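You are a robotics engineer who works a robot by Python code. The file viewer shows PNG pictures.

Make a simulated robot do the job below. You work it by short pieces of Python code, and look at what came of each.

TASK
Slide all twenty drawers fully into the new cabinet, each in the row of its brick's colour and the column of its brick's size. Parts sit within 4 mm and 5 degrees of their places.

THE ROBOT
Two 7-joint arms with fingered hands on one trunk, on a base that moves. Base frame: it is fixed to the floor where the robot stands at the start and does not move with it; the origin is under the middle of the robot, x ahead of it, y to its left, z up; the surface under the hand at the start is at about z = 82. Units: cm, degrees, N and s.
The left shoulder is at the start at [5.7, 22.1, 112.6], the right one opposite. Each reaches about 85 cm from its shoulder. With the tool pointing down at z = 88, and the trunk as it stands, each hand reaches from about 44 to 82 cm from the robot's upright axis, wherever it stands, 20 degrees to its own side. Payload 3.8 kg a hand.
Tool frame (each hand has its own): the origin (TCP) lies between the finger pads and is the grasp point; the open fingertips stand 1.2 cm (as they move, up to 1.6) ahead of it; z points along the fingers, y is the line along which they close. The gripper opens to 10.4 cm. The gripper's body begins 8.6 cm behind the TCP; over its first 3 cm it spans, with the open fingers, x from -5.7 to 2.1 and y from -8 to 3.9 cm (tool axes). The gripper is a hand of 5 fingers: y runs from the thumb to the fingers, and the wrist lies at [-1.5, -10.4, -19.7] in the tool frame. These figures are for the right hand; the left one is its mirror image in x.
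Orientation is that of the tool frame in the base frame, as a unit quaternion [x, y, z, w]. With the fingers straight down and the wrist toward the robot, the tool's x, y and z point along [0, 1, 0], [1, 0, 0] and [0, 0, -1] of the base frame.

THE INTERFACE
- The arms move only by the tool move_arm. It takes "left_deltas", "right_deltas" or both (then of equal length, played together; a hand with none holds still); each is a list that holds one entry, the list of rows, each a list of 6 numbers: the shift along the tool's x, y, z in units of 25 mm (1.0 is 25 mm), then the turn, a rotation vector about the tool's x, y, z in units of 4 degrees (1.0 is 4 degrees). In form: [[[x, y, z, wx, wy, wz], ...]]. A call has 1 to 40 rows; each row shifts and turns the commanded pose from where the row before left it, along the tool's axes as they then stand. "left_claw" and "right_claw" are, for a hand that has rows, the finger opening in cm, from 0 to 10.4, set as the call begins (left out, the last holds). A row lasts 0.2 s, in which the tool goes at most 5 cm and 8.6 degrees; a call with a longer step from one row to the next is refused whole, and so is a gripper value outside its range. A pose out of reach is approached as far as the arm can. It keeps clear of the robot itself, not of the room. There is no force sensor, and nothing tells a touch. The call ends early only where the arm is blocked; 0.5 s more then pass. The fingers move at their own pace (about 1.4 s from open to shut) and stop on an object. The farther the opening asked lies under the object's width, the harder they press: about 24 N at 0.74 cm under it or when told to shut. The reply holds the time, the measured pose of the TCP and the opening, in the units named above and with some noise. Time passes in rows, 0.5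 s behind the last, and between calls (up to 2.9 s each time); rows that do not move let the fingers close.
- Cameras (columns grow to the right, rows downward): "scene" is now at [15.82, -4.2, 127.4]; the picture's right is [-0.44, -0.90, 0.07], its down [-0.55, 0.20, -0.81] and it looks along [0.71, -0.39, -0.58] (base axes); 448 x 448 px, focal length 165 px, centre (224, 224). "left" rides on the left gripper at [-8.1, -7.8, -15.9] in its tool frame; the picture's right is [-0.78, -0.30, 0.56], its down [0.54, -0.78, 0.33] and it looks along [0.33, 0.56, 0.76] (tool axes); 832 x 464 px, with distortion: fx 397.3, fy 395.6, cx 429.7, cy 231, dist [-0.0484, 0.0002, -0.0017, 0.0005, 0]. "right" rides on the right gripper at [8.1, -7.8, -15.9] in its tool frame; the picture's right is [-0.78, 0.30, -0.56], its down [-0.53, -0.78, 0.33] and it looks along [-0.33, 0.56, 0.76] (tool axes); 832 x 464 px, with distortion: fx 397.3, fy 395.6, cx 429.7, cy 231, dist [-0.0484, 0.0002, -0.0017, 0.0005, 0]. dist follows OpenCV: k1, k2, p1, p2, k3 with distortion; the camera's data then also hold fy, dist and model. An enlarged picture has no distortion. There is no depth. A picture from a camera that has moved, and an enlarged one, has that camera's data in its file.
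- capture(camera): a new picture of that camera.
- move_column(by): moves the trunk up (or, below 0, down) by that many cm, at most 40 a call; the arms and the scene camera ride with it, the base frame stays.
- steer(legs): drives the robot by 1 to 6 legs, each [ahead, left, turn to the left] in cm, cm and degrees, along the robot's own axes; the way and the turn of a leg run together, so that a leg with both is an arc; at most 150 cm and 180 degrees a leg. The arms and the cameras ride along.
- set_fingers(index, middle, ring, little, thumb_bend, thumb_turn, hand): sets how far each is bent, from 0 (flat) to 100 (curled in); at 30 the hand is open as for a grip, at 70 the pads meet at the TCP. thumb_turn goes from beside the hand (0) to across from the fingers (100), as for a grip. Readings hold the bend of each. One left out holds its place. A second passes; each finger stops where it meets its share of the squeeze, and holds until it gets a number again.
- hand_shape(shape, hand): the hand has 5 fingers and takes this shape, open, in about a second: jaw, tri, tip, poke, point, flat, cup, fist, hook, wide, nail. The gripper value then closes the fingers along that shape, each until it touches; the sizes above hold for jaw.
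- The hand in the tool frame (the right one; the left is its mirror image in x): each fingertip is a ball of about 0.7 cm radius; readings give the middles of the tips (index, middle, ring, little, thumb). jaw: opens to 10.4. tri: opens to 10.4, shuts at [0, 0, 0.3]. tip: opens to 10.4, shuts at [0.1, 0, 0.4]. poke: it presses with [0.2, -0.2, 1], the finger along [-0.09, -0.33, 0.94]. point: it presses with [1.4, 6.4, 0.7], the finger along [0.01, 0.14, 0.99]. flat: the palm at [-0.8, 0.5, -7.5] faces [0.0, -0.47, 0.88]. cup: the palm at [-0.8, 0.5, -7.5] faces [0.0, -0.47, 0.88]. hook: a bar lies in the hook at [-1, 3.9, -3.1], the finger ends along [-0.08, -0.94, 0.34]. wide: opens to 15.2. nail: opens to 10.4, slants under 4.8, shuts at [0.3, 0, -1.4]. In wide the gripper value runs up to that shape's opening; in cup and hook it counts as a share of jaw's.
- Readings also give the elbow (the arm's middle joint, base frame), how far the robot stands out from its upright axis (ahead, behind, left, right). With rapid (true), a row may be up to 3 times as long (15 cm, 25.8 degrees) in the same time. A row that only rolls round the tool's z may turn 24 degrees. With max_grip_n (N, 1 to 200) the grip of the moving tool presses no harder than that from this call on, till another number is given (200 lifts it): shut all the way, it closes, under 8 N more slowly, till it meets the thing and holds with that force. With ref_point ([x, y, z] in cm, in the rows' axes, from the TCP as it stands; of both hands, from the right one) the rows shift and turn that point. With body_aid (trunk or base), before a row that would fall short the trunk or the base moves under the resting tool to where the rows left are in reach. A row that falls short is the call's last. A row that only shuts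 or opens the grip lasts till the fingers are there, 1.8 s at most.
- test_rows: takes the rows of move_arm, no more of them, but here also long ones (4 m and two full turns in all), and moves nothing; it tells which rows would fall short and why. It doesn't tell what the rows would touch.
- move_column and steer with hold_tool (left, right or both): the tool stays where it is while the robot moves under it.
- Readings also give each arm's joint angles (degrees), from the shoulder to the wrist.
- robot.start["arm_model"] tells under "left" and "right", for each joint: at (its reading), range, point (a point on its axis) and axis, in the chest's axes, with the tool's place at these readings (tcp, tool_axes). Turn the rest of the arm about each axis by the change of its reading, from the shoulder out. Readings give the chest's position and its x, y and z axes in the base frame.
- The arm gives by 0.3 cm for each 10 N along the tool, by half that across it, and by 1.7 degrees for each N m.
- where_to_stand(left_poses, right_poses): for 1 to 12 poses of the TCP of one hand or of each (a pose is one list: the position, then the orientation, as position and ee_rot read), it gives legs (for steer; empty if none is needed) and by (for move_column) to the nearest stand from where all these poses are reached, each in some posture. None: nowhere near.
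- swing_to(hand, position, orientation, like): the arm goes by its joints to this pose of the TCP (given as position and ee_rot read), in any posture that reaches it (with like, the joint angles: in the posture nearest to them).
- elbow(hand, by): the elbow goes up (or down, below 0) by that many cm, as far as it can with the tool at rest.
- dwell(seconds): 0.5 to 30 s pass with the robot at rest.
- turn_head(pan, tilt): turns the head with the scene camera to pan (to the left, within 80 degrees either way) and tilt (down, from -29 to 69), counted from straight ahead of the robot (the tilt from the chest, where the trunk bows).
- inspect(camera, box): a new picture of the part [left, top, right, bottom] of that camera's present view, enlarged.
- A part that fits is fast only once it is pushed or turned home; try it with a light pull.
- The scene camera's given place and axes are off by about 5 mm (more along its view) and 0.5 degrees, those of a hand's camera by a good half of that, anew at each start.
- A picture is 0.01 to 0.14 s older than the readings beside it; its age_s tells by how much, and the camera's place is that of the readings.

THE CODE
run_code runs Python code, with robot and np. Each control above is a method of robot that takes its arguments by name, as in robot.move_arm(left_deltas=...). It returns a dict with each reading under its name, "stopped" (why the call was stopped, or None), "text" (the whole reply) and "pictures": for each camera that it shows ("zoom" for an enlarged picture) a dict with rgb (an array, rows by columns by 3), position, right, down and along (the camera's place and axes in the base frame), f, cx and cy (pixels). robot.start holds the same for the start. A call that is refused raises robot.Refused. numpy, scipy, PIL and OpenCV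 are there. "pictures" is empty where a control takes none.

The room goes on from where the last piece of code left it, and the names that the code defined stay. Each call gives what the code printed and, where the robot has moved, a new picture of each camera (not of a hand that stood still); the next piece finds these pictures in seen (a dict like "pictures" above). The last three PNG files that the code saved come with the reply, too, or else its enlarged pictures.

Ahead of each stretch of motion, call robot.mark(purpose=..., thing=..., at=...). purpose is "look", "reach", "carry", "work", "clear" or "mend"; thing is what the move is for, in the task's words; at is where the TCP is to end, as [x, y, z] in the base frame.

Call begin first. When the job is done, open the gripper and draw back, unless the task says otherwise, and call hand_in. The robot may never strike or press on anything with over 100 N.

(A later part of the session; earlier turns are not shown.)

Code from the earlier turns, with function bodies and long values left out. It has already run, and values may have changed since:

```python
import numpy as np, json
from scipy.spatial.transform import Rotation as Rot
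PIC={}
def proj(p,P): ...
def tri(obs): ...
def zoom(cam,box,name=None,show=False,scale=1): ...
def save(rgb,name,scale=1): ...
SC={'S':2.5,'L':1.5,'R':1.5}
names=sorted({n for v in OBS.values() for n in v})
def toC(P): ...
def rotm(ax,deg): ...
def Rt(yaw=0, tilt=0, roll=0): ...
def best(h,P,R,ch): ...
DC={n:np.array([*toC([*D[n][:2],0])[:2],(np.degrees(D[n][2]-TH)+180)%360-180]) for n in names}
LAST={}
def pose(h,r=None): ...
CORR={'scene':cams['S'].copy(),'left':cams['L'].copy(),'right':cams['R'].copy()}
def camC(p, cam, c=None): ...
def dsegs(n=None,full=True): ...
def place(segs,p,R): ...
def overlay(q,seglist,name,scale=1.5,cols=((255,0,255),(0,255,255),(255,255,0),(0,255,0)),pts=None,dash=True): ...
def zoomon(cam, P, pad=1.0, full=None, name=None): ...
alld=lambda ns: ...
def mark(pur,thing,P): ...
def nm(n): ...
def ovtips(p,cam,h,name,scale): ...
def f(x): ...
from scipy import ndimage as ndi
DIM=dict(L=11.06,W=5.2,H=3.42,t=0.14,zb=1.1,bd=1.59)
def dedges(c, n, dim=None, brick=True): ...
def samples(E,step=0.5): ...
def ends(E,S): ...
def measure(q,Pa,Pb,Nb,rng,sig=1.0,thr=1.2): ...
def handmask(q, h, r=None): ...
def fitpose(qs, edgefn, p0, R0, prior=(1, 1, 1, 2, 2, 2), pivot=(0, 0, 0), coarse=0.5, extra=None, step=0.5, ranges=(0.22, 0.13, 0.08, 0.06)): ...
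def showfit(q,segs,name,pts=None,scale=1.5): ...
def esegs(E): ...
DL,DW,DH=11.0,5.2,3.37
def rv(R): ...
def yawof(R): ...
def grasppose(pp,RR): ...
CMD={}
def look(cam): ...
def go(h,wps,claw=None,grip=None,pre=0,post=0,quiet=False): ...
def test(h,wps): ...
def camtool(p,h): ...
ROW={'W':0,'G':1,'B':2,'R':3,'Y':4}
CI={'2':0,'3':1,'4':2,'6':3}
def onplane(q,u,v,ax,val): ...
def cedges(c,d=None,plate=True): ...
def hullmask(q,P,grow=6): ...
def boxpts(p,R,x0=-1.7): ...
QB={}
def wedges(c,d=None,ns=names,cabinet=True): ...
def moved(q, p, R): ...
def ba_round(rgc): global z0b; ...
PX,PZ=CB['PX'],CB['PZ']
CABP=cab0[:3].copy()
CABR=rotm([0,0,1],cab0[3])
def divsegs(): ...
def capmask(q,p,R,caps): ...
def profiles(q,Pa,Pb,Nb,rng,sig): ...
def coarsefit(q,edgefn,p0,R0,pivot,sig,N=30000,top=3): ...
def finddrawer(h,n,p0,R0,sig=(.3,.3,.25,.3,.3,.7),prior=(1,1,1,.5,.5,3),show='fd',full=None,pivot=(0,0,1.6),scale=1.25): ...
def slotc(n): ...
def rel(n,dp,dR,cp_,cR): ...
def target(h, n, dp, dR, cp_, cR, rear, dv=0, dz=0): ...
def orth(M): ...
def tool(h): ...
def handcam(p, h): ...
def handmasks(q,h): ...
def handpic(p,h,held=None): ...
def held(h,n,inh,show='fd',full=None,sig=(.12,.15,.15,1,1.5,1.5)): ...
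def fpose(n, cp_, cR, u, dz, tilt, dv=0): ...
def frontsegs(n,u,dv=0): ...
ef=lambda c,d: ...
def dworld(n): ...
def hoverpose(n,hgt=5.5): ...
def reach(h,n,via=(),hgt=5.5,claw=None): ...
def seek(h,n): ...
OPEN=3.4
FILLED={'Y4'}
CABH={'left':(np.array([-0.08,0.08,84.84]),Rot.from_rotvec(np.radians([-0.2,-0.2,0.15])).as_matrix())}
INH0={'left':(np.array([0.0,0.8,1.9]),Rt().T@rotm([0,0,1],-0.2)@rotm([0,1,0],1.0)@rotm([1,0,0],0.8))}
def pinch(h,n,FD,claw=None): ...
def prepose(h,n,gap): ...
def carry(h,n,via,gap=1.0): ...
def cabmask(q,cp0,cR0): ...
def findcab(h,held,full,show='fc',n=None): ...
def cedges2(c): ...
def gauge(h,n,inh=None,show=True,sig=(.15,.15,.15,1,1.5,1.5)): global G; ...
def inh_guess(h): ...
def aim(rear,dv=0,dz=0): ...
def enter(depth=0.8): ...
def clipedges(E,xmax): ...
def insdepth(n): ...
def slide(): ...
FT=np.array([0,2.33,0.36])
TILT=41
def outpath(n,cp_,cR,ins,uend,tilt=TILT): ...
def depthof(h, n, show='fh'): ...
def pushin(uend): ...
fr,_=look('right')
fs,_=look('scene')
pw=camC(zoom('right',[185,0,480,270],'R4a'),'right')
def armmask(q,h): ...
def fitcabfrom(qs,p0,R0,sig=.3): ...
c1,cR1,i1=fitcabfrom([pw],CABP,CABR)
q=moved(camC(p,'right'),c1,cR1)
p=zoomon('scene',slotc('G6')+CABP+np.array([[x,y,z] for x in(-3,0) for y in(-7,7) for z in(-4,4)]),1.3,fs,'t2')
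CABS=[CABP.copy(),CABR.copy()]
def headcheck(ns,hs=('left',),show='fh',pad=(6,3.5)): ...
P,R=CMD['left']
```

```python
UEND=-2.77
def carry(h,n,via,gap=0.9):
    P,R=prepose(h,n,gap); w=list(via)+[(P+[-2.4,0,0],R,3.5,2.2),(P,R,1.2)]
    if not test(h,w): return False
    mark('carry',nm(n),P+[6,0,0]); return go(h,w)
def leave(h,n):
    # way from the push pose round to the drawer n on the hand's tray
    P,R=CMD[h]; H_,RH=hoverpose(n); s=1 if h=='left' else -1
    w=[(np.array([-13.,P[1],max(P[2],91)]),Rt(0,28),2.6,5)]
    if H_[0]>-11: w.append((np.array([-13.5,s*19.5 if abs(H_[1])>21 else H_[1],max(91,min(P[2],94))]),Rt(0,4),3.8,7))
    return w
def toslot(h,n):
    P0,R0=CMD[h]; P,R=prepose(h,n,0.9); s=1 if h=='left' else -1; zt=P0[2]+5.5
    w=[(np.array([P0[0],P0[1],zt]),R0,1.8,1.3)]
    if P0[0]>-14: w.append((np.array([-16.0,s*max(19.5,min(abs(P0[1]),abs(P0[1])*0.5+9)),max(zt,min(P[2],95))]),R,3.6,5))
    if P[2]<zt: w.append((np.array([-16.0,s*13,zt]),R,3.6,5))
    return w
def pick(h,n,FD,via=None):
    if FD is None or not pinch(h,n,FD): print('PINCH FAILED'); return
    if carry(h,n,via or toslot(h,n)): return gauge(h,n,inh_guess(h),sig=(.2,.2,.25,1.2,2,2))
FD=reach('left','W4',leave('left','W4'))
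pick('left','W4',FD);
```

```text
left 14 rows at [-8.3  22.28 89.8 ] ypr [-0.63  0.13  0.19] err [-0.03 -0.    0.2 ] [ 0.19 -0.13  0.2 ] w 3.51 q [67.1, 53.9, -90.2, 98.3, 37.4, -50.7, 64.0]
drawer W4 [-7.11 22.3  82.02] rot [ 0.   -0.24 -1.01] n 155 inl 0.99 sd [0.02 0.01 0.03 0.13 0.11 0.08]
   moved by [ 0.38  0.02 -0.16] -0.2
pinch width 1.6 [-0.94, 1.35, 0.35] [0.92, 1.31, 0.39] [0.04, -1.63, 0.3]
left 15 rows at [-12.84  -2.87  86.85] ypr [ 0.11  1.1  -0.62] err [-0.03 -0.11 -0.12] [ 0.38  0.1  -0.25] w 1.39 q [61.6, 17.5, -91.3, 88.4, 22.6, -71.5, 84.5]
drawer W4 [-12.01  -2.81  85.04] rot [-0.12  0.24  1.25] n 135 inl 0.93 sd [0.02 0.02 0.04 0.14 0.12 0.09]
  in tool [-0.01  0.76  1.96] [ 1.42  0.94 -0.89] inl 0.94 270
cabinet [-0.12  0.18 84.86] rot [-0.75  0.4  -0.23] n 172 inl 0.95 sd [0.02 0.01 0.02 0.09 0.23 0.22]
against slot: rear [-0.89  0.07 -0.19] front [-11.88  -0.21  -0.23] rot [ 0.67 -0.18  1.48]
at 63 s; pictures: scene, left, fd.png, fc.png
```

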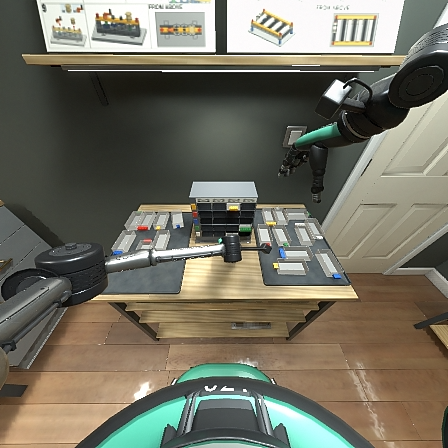

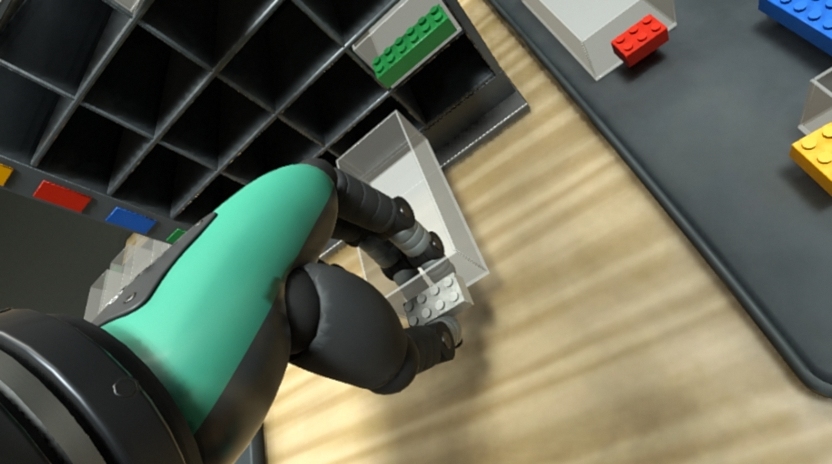

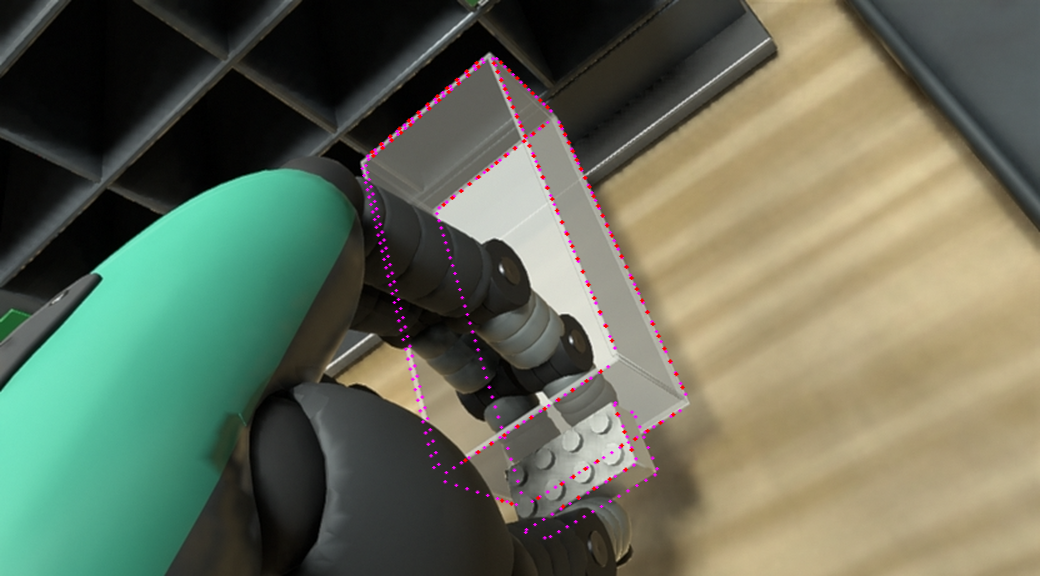

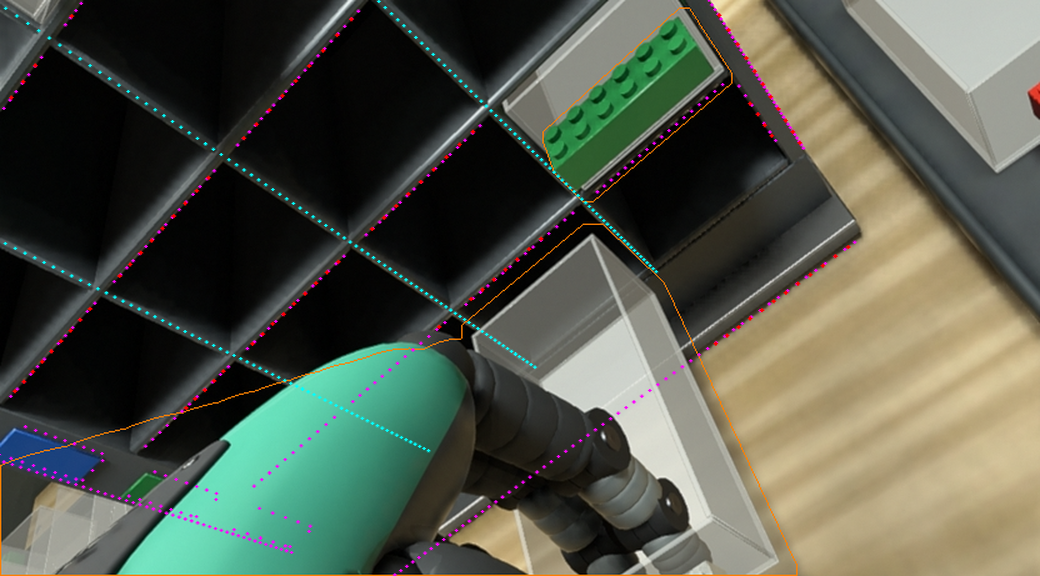

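```python
_prof1=profiles
def profiles(q,Pa,Pb,Nb,rng,sig):
    rid=np.linalg.norm(Nb,axis=1)>1.5
    mid,nr,off,gs,ok=_prof1(q,Pa,Pb,Nb,rng,sig)
    if rid.any():
        # thin bright line: rising edge on one side, falling on the other
        ppc=q['f']/np.median((Pa[rid]-q['position'])@q['along']); k=max(2,int(round(0.09*ppc*2)))
        pol=np.sign(((proj(q,(Pa+Pb)/2+0.05*Nb)-mid)*nr).sum(1))[rid][:,None]; g=gs[rid]*pol
        gs[rid]=ndi.gaussian_filter1d(np.minimum(np.roll(g,k,1),-np.roll(g,-k,1))*0.7+0.15*(np.roll(g,k,1)-np.roll(g,-k,1)),1.5,axis=1)
    return mid,nr,off,gs,ok
_ced2=cedges2
def cedges2(c):
    E=_ced2(c); full_={(ROW[f[0]],CI[f[1]]) for f in FILLED}
    for i in (1,2,3):
        for j in range(5):
            if (j,i-1) in full_ or (j,i) in full_ or abs(c[1]-(2-i)*PX)>0.55*abs(c[0]): continue
            E.append((np.array([0.1,(2-i)*PX,j*PZ+0.7]),np.array([0.1,(2-i)*PX,j*PZ+3.2]),np.array([0,2.,0]),'div'))
    return E
CABH['left']=(np.array([-0.06,0.13,84.85]),Rot.from_rotvec(np.radians([-0.3,-0.2,0.3])).as_matrix())
def findcab(h,held,full,show='fc',n=None):
    p0,R0=CABH[h]
    box=np.array([[0,v,z] for v in (14,-12) for z in (-3,22)])+p0
    q0=handcam(full,h); box=box[(box-q0['position'])@q0['along']>5]; uv=np.clip(proj(dict(q0,dist=None),box),[0,0],[832,464]); lo,hi=uv.min(0),uv.max(0)
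    if h=='left': lo[0]=max(lo[0],100)
    else: hi[0]=min(hi[0],760)
    qs=[handpic(zoom(h,[*lo,*hi]),h,held)]
    c=p0+slotc(n); qs.append(handpic(zoomon(h,c+np.array([[0,v,z] for v in (-7,7) for z in (-6,6)]),1.0,full),h,held))
    for q in qs: q['mask']=q['mask']|cabmask(q,p0,R0)
    ef=lambda c,d:cedges2(c); pv=slotc(n)
    p1,R1=coarsefit(qs[0],ef,p0,R0,pv,(.25,.25,.2,.03,.03,.03),N=15000)
    pp,RR,inf=fitpose(qs,ef,p1,R1,prior=(1,1,1,.25,.25,.25),coarse=0,pivot=pv,ranges=(0.16,0.12,0.08,0.06))
    print('cabinet',pp,'rot',rv(RR),'n',inf['n'],'inl',round(inf['inl'],2),'sd',inf['sd'],'div',inf['kinds'].get('div'))
    if show: showfit(qs[0],[place(esegs(cedges2(RR.T@(qs[0]['position']-pp))),pp,RR)],show,inf['pts'][0],1.1)
    inf['qs']=qs; return pp,RR,inf
g0=G; gauge('left','W4',G['inh']);
```

```text
drawer W4 [-12.02  -2.81  85.05] rot [-0.1   0.27  1.26] n 134 inl 0.93 sd [0.02 0.02 0.04 0.14 0.12 0.09]
  in tool [-0.01  0.76  1.95] [ 1.44  0.94 -0.91] inl 0.94 269
cabinet [-0.2   0.19 84.89] rot [-0.57  0.15  0.21] n 233 inl 0.79 sd [0.01 0.01 0.01 0.05 0.12 0.1 ] div (42, 0.53)
against slot: rear [-0.82  0.08 -0.21] front [-11.82  -0.13  -0.2 ] rot [0.5  0.09 1.06]
at 63 s; pictures: fd.png, fc.png
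```

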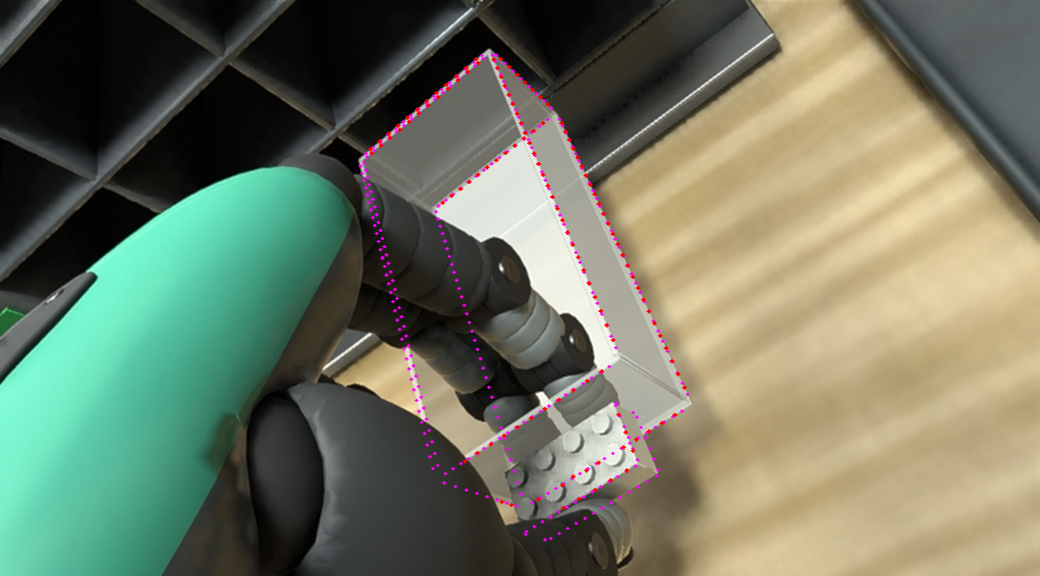

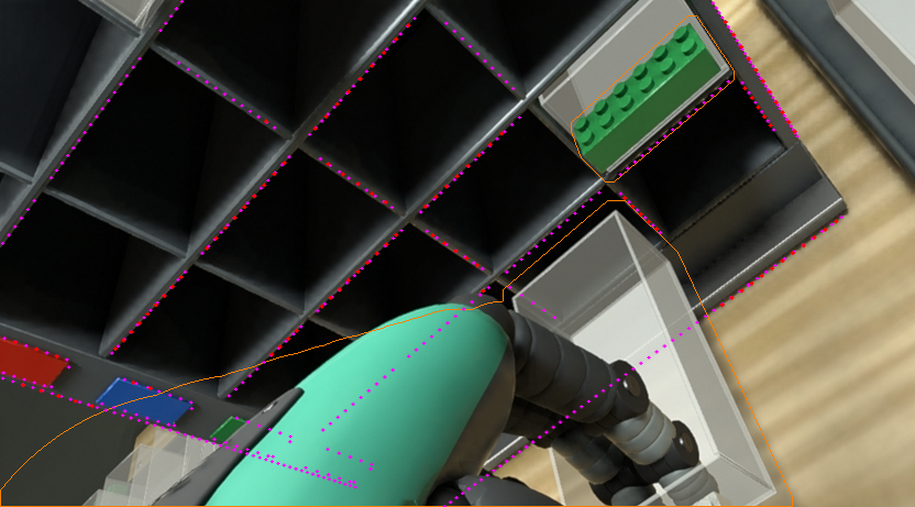

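```python
qt=moved(handcam(PIC['L2a'],'left'),*tool('left'))
pfull=dict(handcam(robot.start['pictures']['left'],'left')); qt=moved(pfull,*tool('left'))
for x in (-0.8,-1.0):
    X=onplane(qt,453,363,0,x); print('thumb IP at opening 3.9',X,'under the fingertips at 41 deg by',-(Rt(0,41)@(X+[0,0.25,0]-FT))[2]+1.0)
def enter(depth=0.6):
    h,n=G['h'],G['n']; r0=G['rear'][0]
    e0=pose(h)[0]-CMD[h][0]
    w=[(*aim(max(r0+0.1,-0.35),dz=0.02),0.4),(*aim(depth,dz=0.02),0.35)]; fin=[aim(x) for x in (depth,DL)]
    if not go(h,w,quiet=True): return False
    e=pose(h)[0]-CMD[h][0]; full,_=look(h); p,R=tool(h); dp0,dR0=p+R@G['inh'][0],R@G['inh'][1]
    c,cR,ci=findcab(h,(dp0,dR0),full,n=n,show=None)
    q=handpic(zoomon(h,place(dsegs(n),dp0,dR0),1.15,full),h)
    ef=lambda cc,d:clipedges(dedges(cc,n,d),DL-depth-1.0)
    a,b=coarsefit(q,ef,dp0,dR0,(0,0,1.6),(.08,.12,.08,.4,.6,.6),N=8000)
    dp,dR,inf=fitpose([q],ef,a,b,prior=(.1,.1,.1,.5,.5,.5),coarse=0,pivot=(0,0,1.6),ranges=(0.1,0.06),step=0.4)
    print('entered: reading err',e,'(before',e0,') inl',round(inf['inl'],2)); r=rel(n,dp,dR,c,cR)
    q2=dict(q);q2['mask']=None; showfit(q2,[place(esegs(ef(dR.T@(q['position']-dp),DIM)),dp,dR)],'fe',inf['pts'][0],1.0)
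    G.update(fin=fin,depth=depth,c2=c,cR2=cR)
    return abs(r[0][0]-depth)<0.25 and abs(r[0][1])<0.25 and abs(r[0][2])<0.3
if enter(): print(slide())
```

```text
thumb IP at opening 3.9 [-0.8  -3.5  -1.61] under the fingertips at 41 deg by 3.1735522776203786
thumb IP at opening 3.9 [-1.   -3.62 -2.  ] under the fingertips at 41 deg by 2.9594941757134636
cabinet [-0.14  0.07 84.76] rot [-0.48  0.65 -0.15] n 205 inl 0.9 sd [0.01 0.01 0.01 0.06 0.12 0.11] div (35, 0.83)
entered: reading err [-0.07 -0.07 -0.08] (before [-0.03 -0.11 -0.12] ) inl 0.9
against slot: rear [0.55 0.13 0.12] front [-10.45   0.07   0.04] rot [-0.11 -0.43  0.31]
left 5 rows at [-6.7  -2.56 86.97] ypr [-0.45  1.61 -1.1 ] err [-0.07  0.04 -0.14] [ 0.4  -0.31  0.23] w 1.44 q [64.1, 13.3, -89.6, 74.7, 27.0, -63.2, 77.6]
True
at 66 s; pictures: scene, left, fe.png
```

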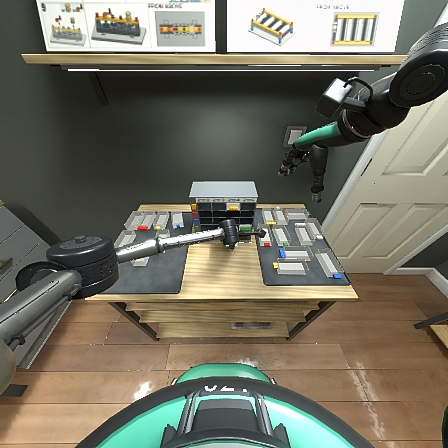

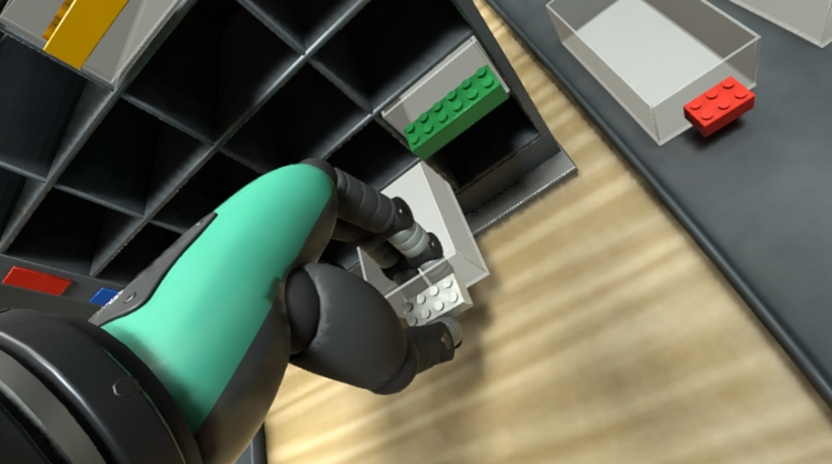

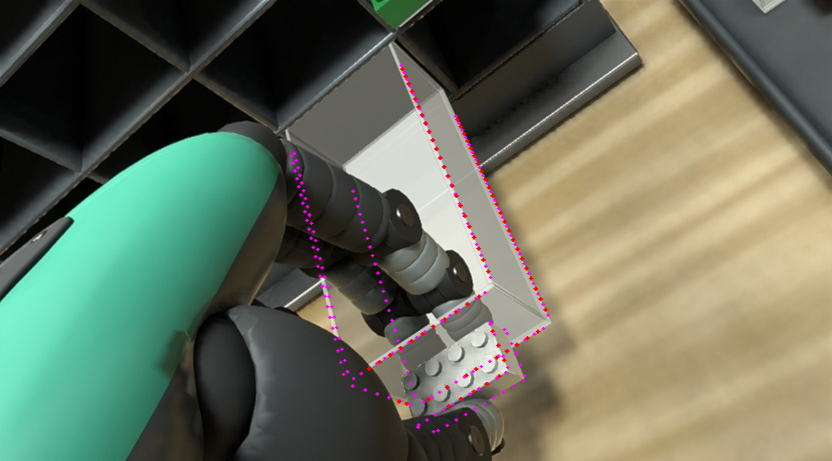

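```python
UEND=-2.8
def finish(uend=None):
    h,n=G['h'],G['n']
    if not pushin(UEND if uend is None else uend): return None
    FILLED.add(n); return headcheck([n],hs=(h,))[n]
finish()
```

```text
left 16 rows at [-4.98 -2.69 85.7 ] ypr [-0.08 40.43 -0.33] err [-0.05  0.07  0.08] [ 0.23 -0.08 -0.15] w 3.43 q [55.8, 10.0, -103.8, 70.5, -26.9, -68.8, 115.6]
cabinet (head) [-0.43  0.09 84.74] [ 0.02 -0.17  0.2 ] inl 0.91 586
  W4 front at u=-0.04 (edge 23.0)
at 71 s; pictures: scene, left, fh.png
```

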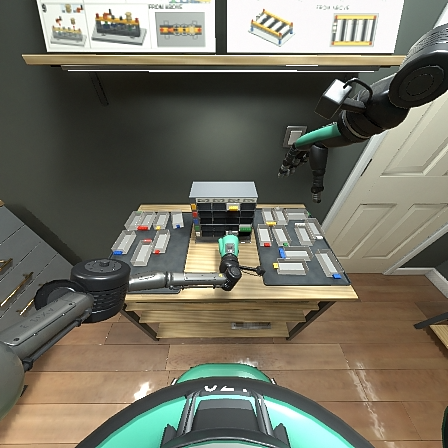

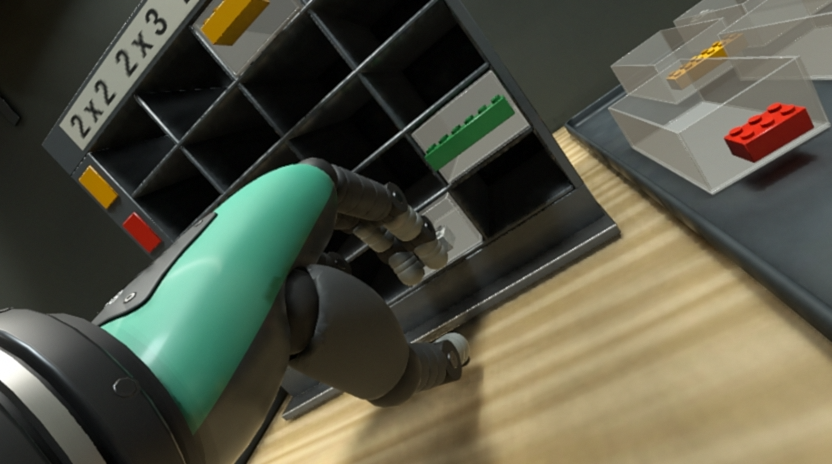

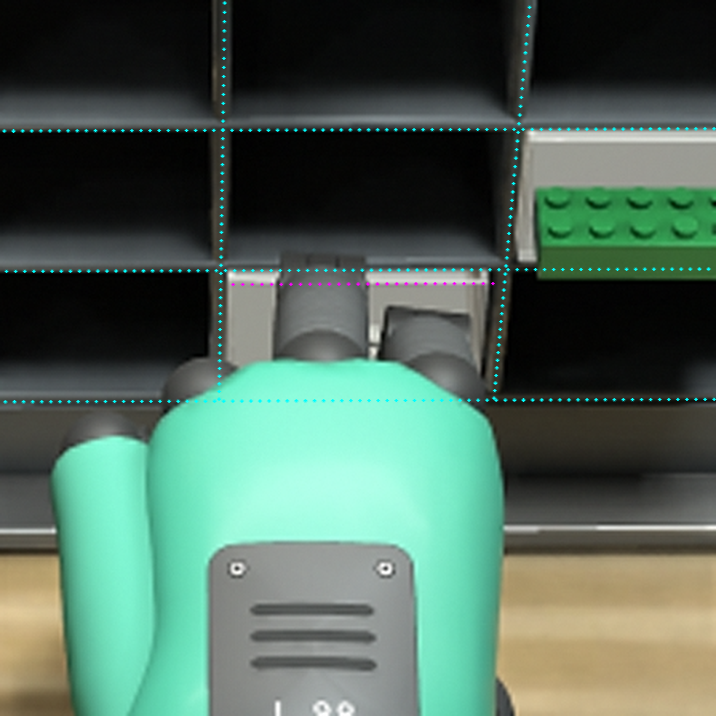

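```python
def chest_at(u,v,hd,z):
    t=(z-113.29)/15.2; Rb=rotm([0,0,1],hd); return np.array([u,v,0])+Rb@np.array([1.7-4.1*t,0,z]),Rb@rotm([0,1,0],9.47-7.85*t)
rem=[n for n in names if n not in FILLED]
def rearpose(n):
    p,R=dworld(n); return p+R@[DL-0.07,0,2.2],Rt(DC[n][2]+180)
for st in [(-61.4,0.7,0,128.5),(-57,0.7,0,128.5),(-57,0.7,0,124),(-57,0.7,0,120),(-61.4,0.7,0,120),(-61.4,0.7,0,115)]:
    ch=chest_at(*st); s=[]
    for n in rem:
        h='left' if DC[n][1]>0 else 'right'; rev=abs(DC[n][2])>150
        b=best(h,*(rearpose(n) if rev else grasppose(*dworld(n))),ch); s.append(f"{n}{'r' if rev else ''}:{'--' if b is None else int(b[0])}")
    print(st,' '.join(s)); s=[]
    for v in (8.5,-8.5):
        for z in (86.7,102.5):
            for u,t in ((-16,0),(-6.5,0),(-4.7,41),(-13,28)):
                b=best('left',[u,v,z],Rt(0,t),ch); s.append('--' if b is None else str(int(b[0])))
            s.append('|')
    print('    left at the cabinet',' '.join(s))
# tray rim from two views
print('rim corner right tray',tri([(QB['R0c'],62/1.5,300/1.5),(QB['S0b'],97/2.5,838/2.5)]))
for k,uvs in (('S1b',[(600,1052),(600,1071),(60,700),(52,700)]),('S0b',[(600,815),(600,835)]),('R0c',[(230,505),(215,520),(250,105),(243,97)])):
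    for uv in uvs: print(k,uv,[onplane(QB[k],uv[0]/SC[k[0]],uv[1]/SC[k[0]],2,z)[:2] for z in (82,83.2)])
p=zoomon('left',np.array([[-10,-12,82],[-4,-18,84]]),1.3,None,'t1'); save(p['rgb'],'t1',1.2)
p=zoom('scene',[300,255,360,295],'t2',True,2.2)
```

```text
(-61.4, 0.7, 0, 128.5) B2:19 B3:44 B4:69 B6:28 G2:66 G3:-- G4r:-- R2:55 R3:63 R4r:46 R6:-- W2r:-- W3:40 W6r:65 Y2:19 Y3:18 Y6:--
    left at the cabinet 37 53 53 39 | 24 45 34 18 | 31 23 23 30 | 33 28 32 28 |
(-57, 0.7, 0, 128.5) B2:51 B3:37 B4:61 B6:23 G2:54 G3:-- G4r:-- R2:45 R3:52 R4r:37 R6:37 W2r:30 W3:59 W6r:63 Y2:51 Y3:14 Y6:41
    left at the cabinet 29 48 50 32 | 15 35 26 10 | 32 27 27 32 | 32 32 32 25 |
(-57, 0.7, 0, 124) B2:57 B3:29 B4:52 B6:20 G2:45 G3:-- G4r:41 R2:36 R3:43 R4r:29 R6:54 W2r:49 W3:70 W6r:54 Y2:64 Y3:9 Y6:56
    left at the cabinet 21 40 39 23 | 11 31 19 5 | 32 30 30 32 | 32 32 30 23 |
(-57, 0.7, 0, 120) B2:57 B3:23 B4:46 B6:19 G2:38 G3:-- G4r:53 R2:29 R3:36 R4r:22 R6:63 W2r:60 W3:63 W6r:47 Y2:68 Y3:8 Y6:62
    left at the cabinet 15 34 31 15 | 9 29 14 1 | 31 32 32 30 | 32 32 27 24 |
(-61.4, 0.7, 0, 120) B2:53 B3:30 B4:55 B6:24 G2:48 G3:-- G4r:27 R2:39 R3:47 R4r:31 R6:45 W2r:37 W3:65 W6r:58 Y2:56 Y3:13 Y6:47
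    left at the cabinet 23 44 39 22 | 18 39 22 9 | 32 29 30 31 | 33 30 30 28 |
(-61.4, 0.7, 0, 115) B2:56 B3:23 B4:48 B6:20 G2:41 G3:-- G4r:44 R2:32 R3:39 R4r:24 R6:57 W2r:52 W3:68 W6r:50 Y2:66 Y3:11 Y6:58
    left at the cabinet 17 37 29 14 | 17 37 17 5 | 32 31 33 27 | 33 31 29 28 |
rim corner right tray (array([-22.26, -14.84,  82.45]), [0.0, 0.0])
S1b (600, 1052) [array([-22.03, -29.7 ]), array([-22.62, -29.08])]
S1b (600, 1071) [array([-22.68, -29.47]), array([-23.26, -28.86])]
S1b (60, 700) [array([ -8.03, -14.22]), array([ -8.9 , -13.91])]
S1b (52, 700) [array([ -8.03, -13.92]), array([ -8.9 , -13.61])]
S0b (600, 815) [array([-22.12, -30.42]), array([-22.74, -29.24])]
S0b (600, 835) [array([-22.69, -29.97]), array([-23.29, -28.8 ])]
R0c (230, 505) [array([-22.61, -22.16]), array([-22.72, -21.93])]
R0c (215, 520) [array([-23.09, -22.16]), array([-23.19, -21.93])]
R0c (250, 105) [array([-15.55, -14.12]), array([-15.81, -14.07])]
R0c (243, 97) [array([-15.55, -13.81]), array([-15.81, -13.76])]
at 71 s; pictures: t1.png, t2.png
```

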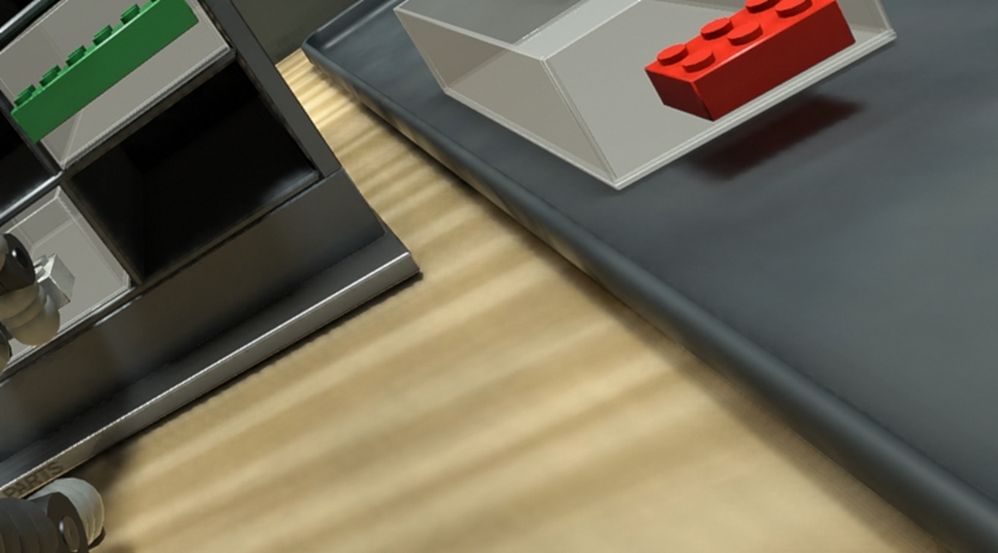

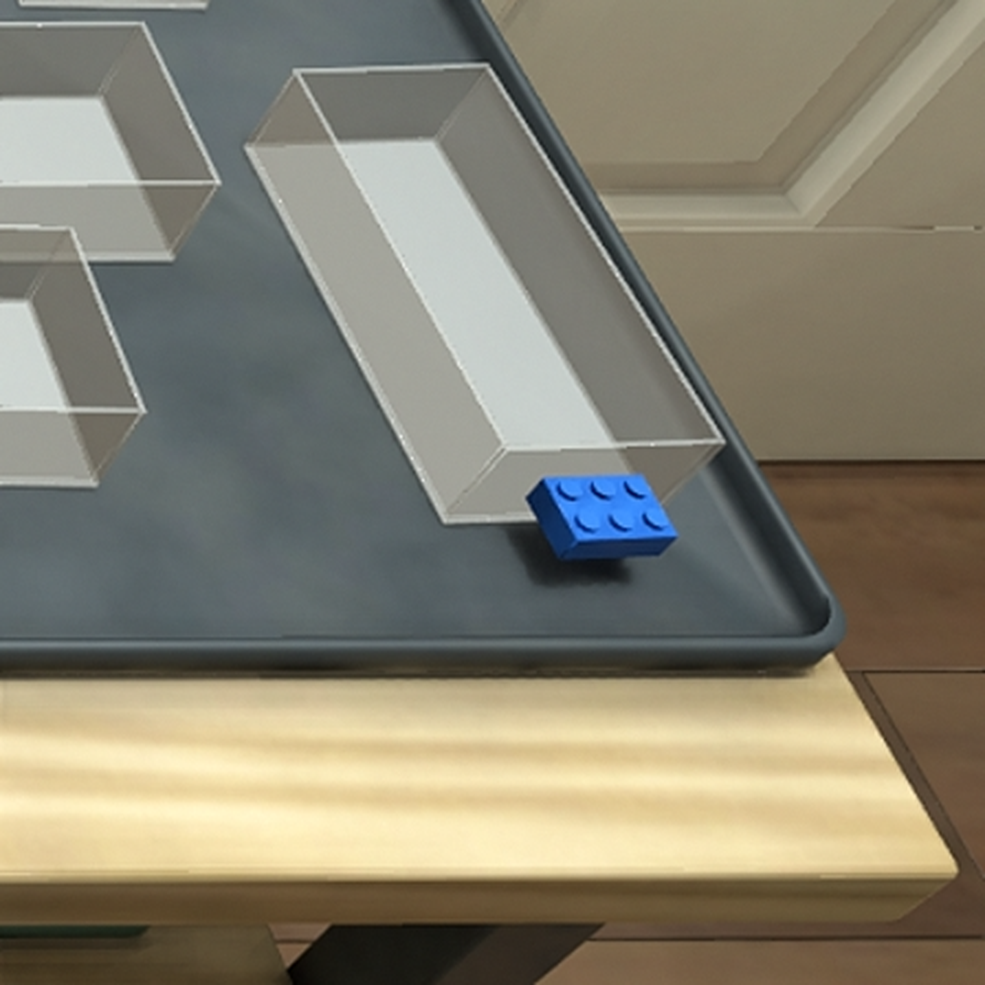

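```python
INH0['left']=(np.array([0.0,0.78,1.92]),Rt().T@rotm([0,0,1],0.4)@rotm([0,1,0],1.2)@rotm([1,0,0],0.85))
def seek(h,n):
    p0,R0=dworld(n); full,_=look(h); pp,RR,inf=finddrawer(h,n,p0+OFFH[h],R0,sig=(.3,.3,.22,.3,.3,.8),full=full,show='fs',scale=1.0); print('   against the map',pp-p0,round(yawof(RR)-DC[n][2],1))
    if inf['inl']<0.85 or inf['n']<90: print('UNSURE'); return None
    return pp,RR
OFFH={'left':np.array([0.35,-0.05,-0.17]),'right':np.zeros(3)}
def hoverpose(n,hgt=5.5):
    P,R=grasppose(*dworld(n)); return P+[0,0,hgt]+OFFH['left' if DC[n][1]>0 else 'right'],R
def fetch(h,n,via=None):
    global FD
    FD=reach(h,n,leave(h,n) if via is None else via); return pick(h,n,FD)
fetch('left','B4');
```

```text
left 20 rows at [-8.44 46.41 89.48] ypr [-0.88  0.54  0.19] err [-0.14  0.04  0.05] [ 0.18 -0.55  0.19] w 3.43 q [77.5, 71.3, -103.9, 79.8, 78.1, -25.6, 17.5]
drawer B4 [-7.5  46.34 81.9 ] rot [-0.07  0.08 -1.32] n 159 inl 0.96 sd [0.02 0.01 0.03 0.13 0.12 0.09]
   against the map [ 0.36 -0.07 -0.28] -0.3
pinch width 1.53 [-0.92, 1.4, 0.37] [0.79, 1.27, 0.45] [-0.03, -1.69, 0.3]
left 21 rows at [-12.99  -2.65  94.89] ypr [-0.2   1.52 -0.63] err [-0.19  0.04  0.1 ] [ 0.51 -0.11 -0.12] w 1.31 q [75.2, 20.4, -95.2, 97.6, 34.3, -76.1, 87.2]
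drawer B4 [-11.9   -2.73  92.81] rot [-2.98 -0.15  1.75] n 129 inl 0.88 sd [0.03 0.02 0.05 0.15 0.15 0.1 ]
  in tool [0.01 0.85 2.  ] [ 1.24 -1.79 -1.89] inl 0.9 254
cabinet [-0.04  0.03 84.89] rot [-0.54 -0.34  0.39] n 433 inl 0.79 sd [0.01 0.01 0.01 0.04 0.04 0.1 ] div (20, 2.57)
against slot: rear [-0.83  0.42 -0.15] front [-11.83   0.16  -0.11] rot [-2.4   0.19  1.39]
at 83 s; pictures: scene, left, fs.png, fd.png, fc.png
```

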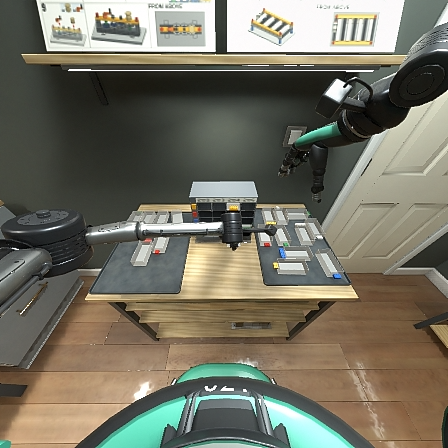

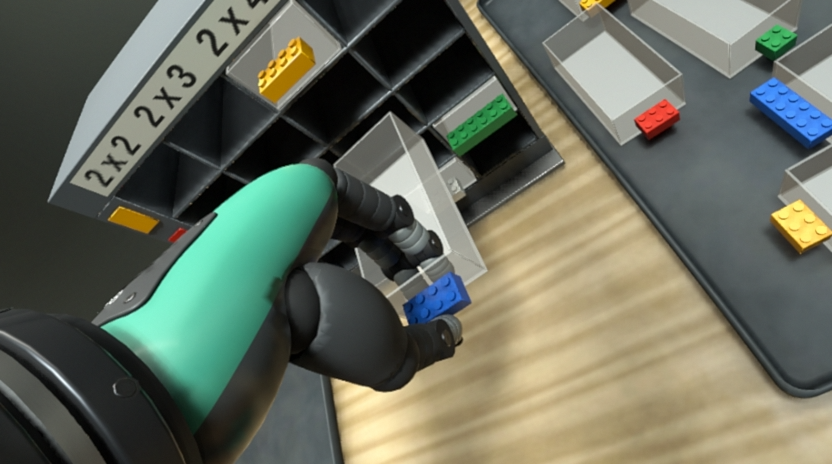

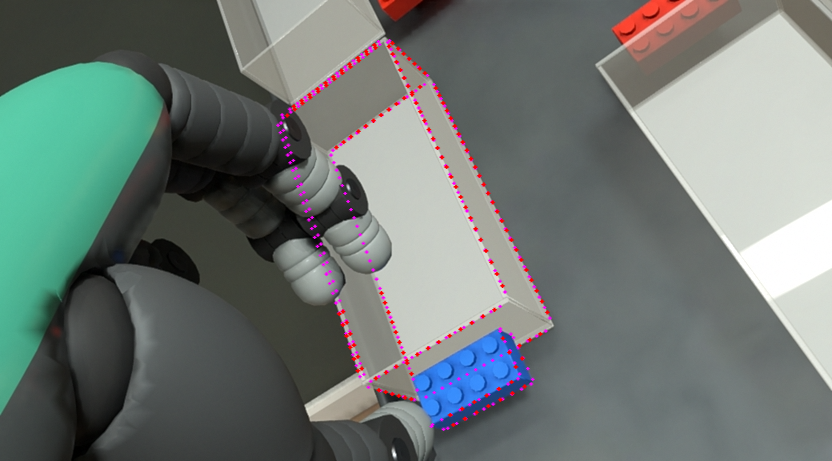

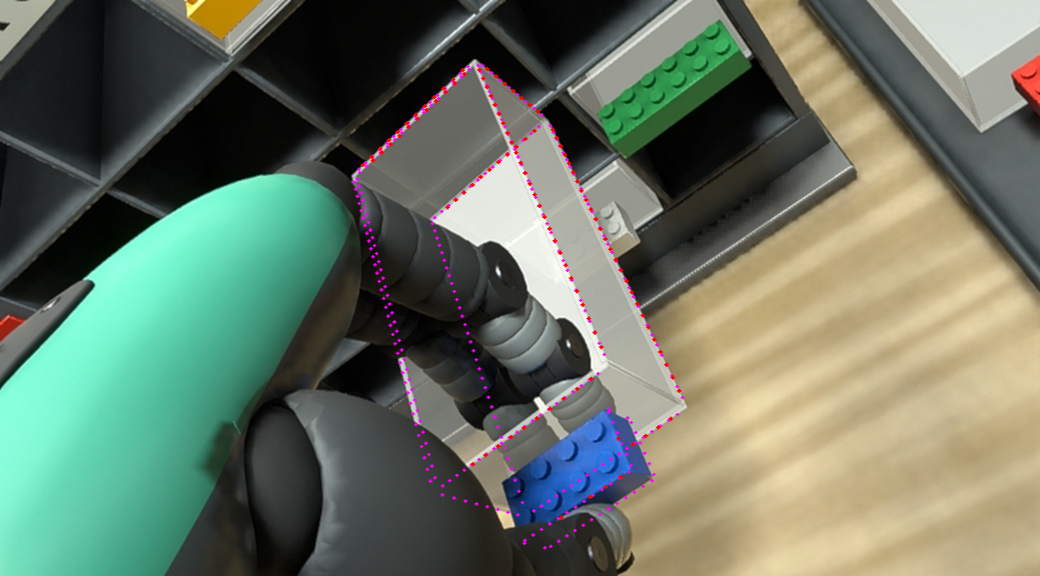

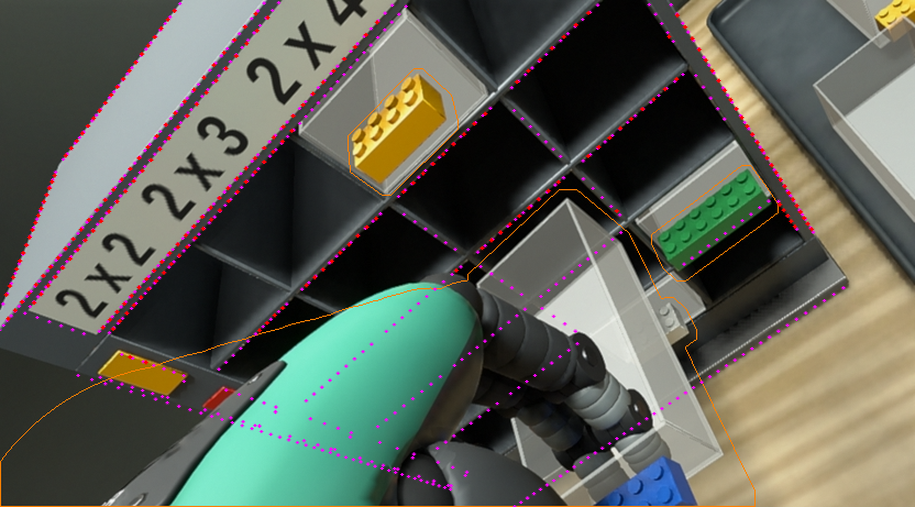

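```python
def put():
    if not enter(): print('NOT ENTERED CLEANLY'); return None
    if not slide(): return None
    return finish()
put()
```

```text
cabinet [ 0.11  0.03 84.91] rot [-0.44 -0.14  0.45] n 421 inl 0.82 sd [0.02 0.   0.01 0.03 0.04 0.1 ] div (2, 3.3)
entered: reading err [-0.36 -0.04 -0.16] (before [-0.19  0.04  0.1 ] ) inl 0.81
against slot: rear [ 0.27 -0.26 -0.03] front [-10.73   0.05  -0.08] rot [ 0.23 -0.26 -1.58]
NOT ENTERED CLEANLY
at 84 s; pictures: scene, left, fe.png
```

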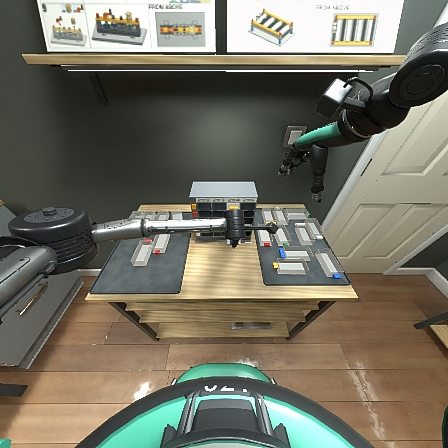

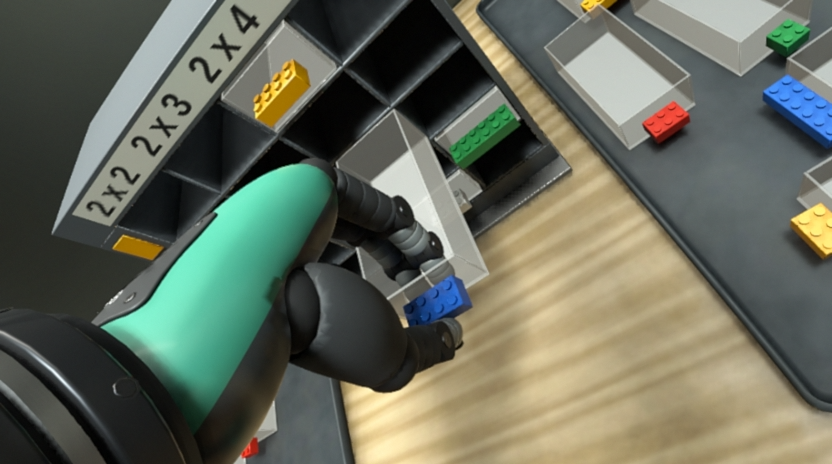

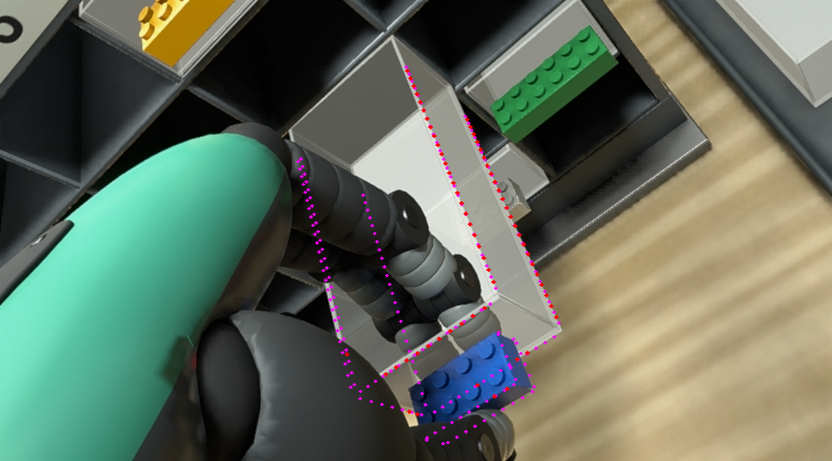

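```python
print(LAST['left_fingertips'],LAST['left_bend'],LAST['left_width'])
P,R=CMD['left']; mark('mend',nm('B4')+': it caught on the divider',P+[-0.9,0,0])
go('left',[(P+[-0.9,0,0],R,0.5)]); print(LAST['left_fingertips'],LAST['left_bend'])
gauge('left','B4',G['inh'],sig=(.12,.15,.12,1,1,1.5));
```

```text
[[-0.89, 1.15, 0.28], [0.82, 1.19, 0.36], [2.47, -0.56, -6.47], [3.67, -0.58, -7.08], [0.03, -1.62, 0.3]] [67.0, 66.0, 100.0, 100.0, 64.0, 100.0] 1.29
left 3 rows at [-12.41  -2.84  94.87] ypr [-1.58  1.98  1.71] err [-0.14 -0.01 -0.05] [ 0.43 -0.42 -0.05] w 1.36 q [75.6, 18.7, -95.4, 95.6, 34.2, -76.6, 84.9]
[[-0.89, 1.37, 0.3], [0.82, 1.19, 0.36], [2.47, -0.56, -6.47], [3.67, -0.58, -7.08], [-0.05, -1.47, 0.27]] [66.0, 66.0, 100.0, 100.0, 64.0, 100.0]
drawer B4 [-11.42  -2.85  92.98] rot [-0.42 -0.94  1.25] n 124 inl 0.9 sd [0.03 0.02 0.05 0.15 0.14 0.09]
  in tool [-0.04  0.8   1.97] [ 0.65 -1.59 -2.77] inl 0.91 248
cabinet [-0.13  0.14 84.94] rot [-0.36 -0.    0.38] n 438 inl 0.76 sd [0.02 0.   0.01 0.03 0.04 0.11] div (9, 3.5)
against slot: rear [-0.35  0.05  0.14] front [-11.34  -0.12  -0.04] rot [-0.01 -0.94  0.88]
at 85 s; pictures: scene, left, fd.png, fc.png
```

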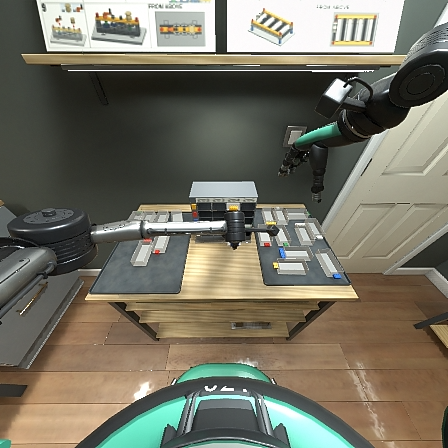

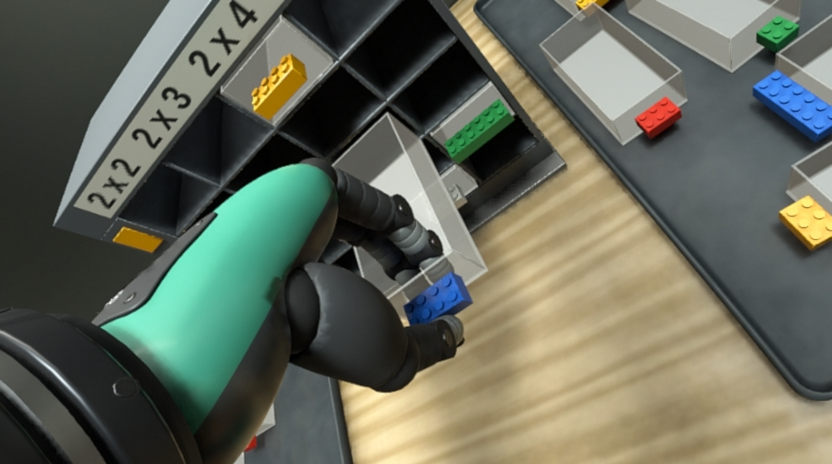

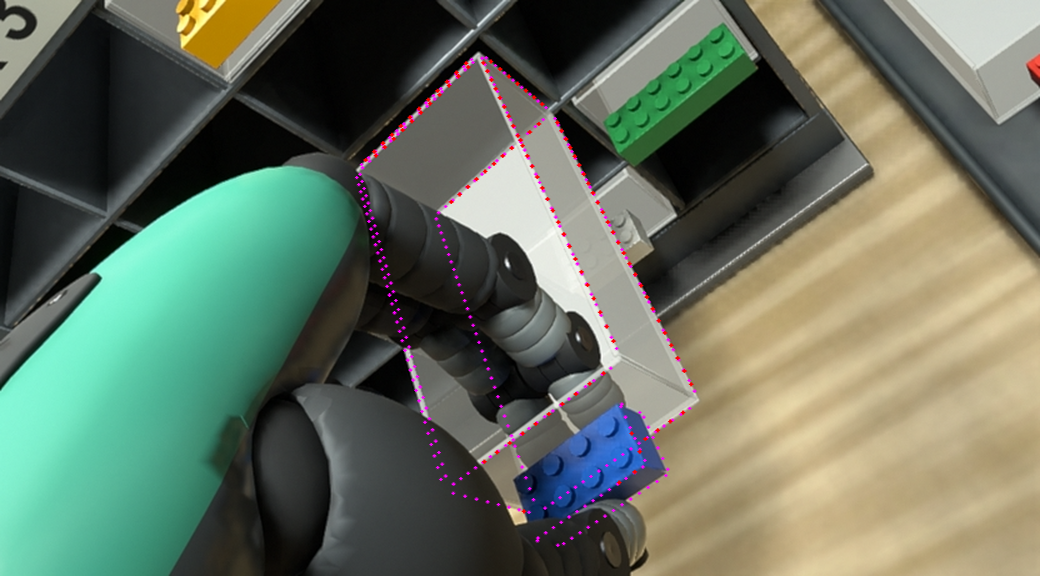

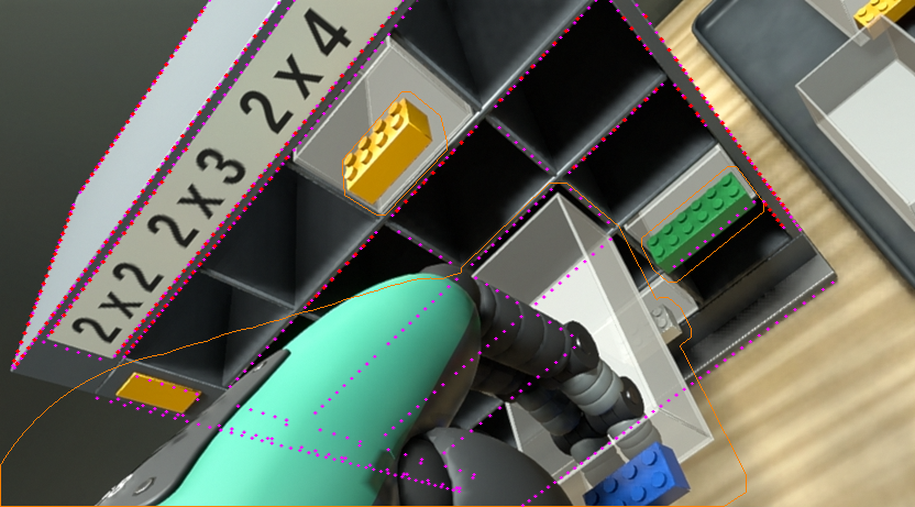

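```python
def mouth(gamma=0.55,name='fm'):
    h,n=G['h'],G['n']; c,cR=G['c'],G['cR']
    p=zoomon(h,(slotc(n)+np.array([[0,y,z] for y in (-4,4) for z in (-3,3.5)]))@cR.T+c,1.0,None); q=handcam(p,h); q['rgb']=(255*(q['rgb']/255.)**gamma).astype(np.uint8)
    o=slotc(n); sl=np.array([[(0.1,a,b),(0.1,a2,b2)] for (a,b),(a2,b2) in (((2.7,1.8),(-2.7,1.8)),((-2.7,1.8),(-2.7,-1.8)),((-2.7,-1.8),(2.7,-1.8)),((2.7,-1.8),(2.7,1.8)))])+o
    overlay(q,[place(dsegs(n)[[0,1,3,7,10,11]],G['dp'],G['dR']),place(divsegs(),c,cR)],name,1.5)
mouth()
print(G['ci']['kinds'])
```

```text
{np.str_('shelf'): (70, 0.45), np.str_('sideR'): (55, 0.19), np.str_('lab'): (99, 0.39), np.str_('topb'): (25, 0.31), np.str_('plate'): (35, 2.42), np.str_('tops'): (21, 0.32), np.str_('div'): (9, 3.5), np.str_('inR'): (27, 0.27), np.str_('topf'): (43, 0.26), np.str_('hdr'): (54, 1.12)}
at 85 s; pictures: fm.png
```

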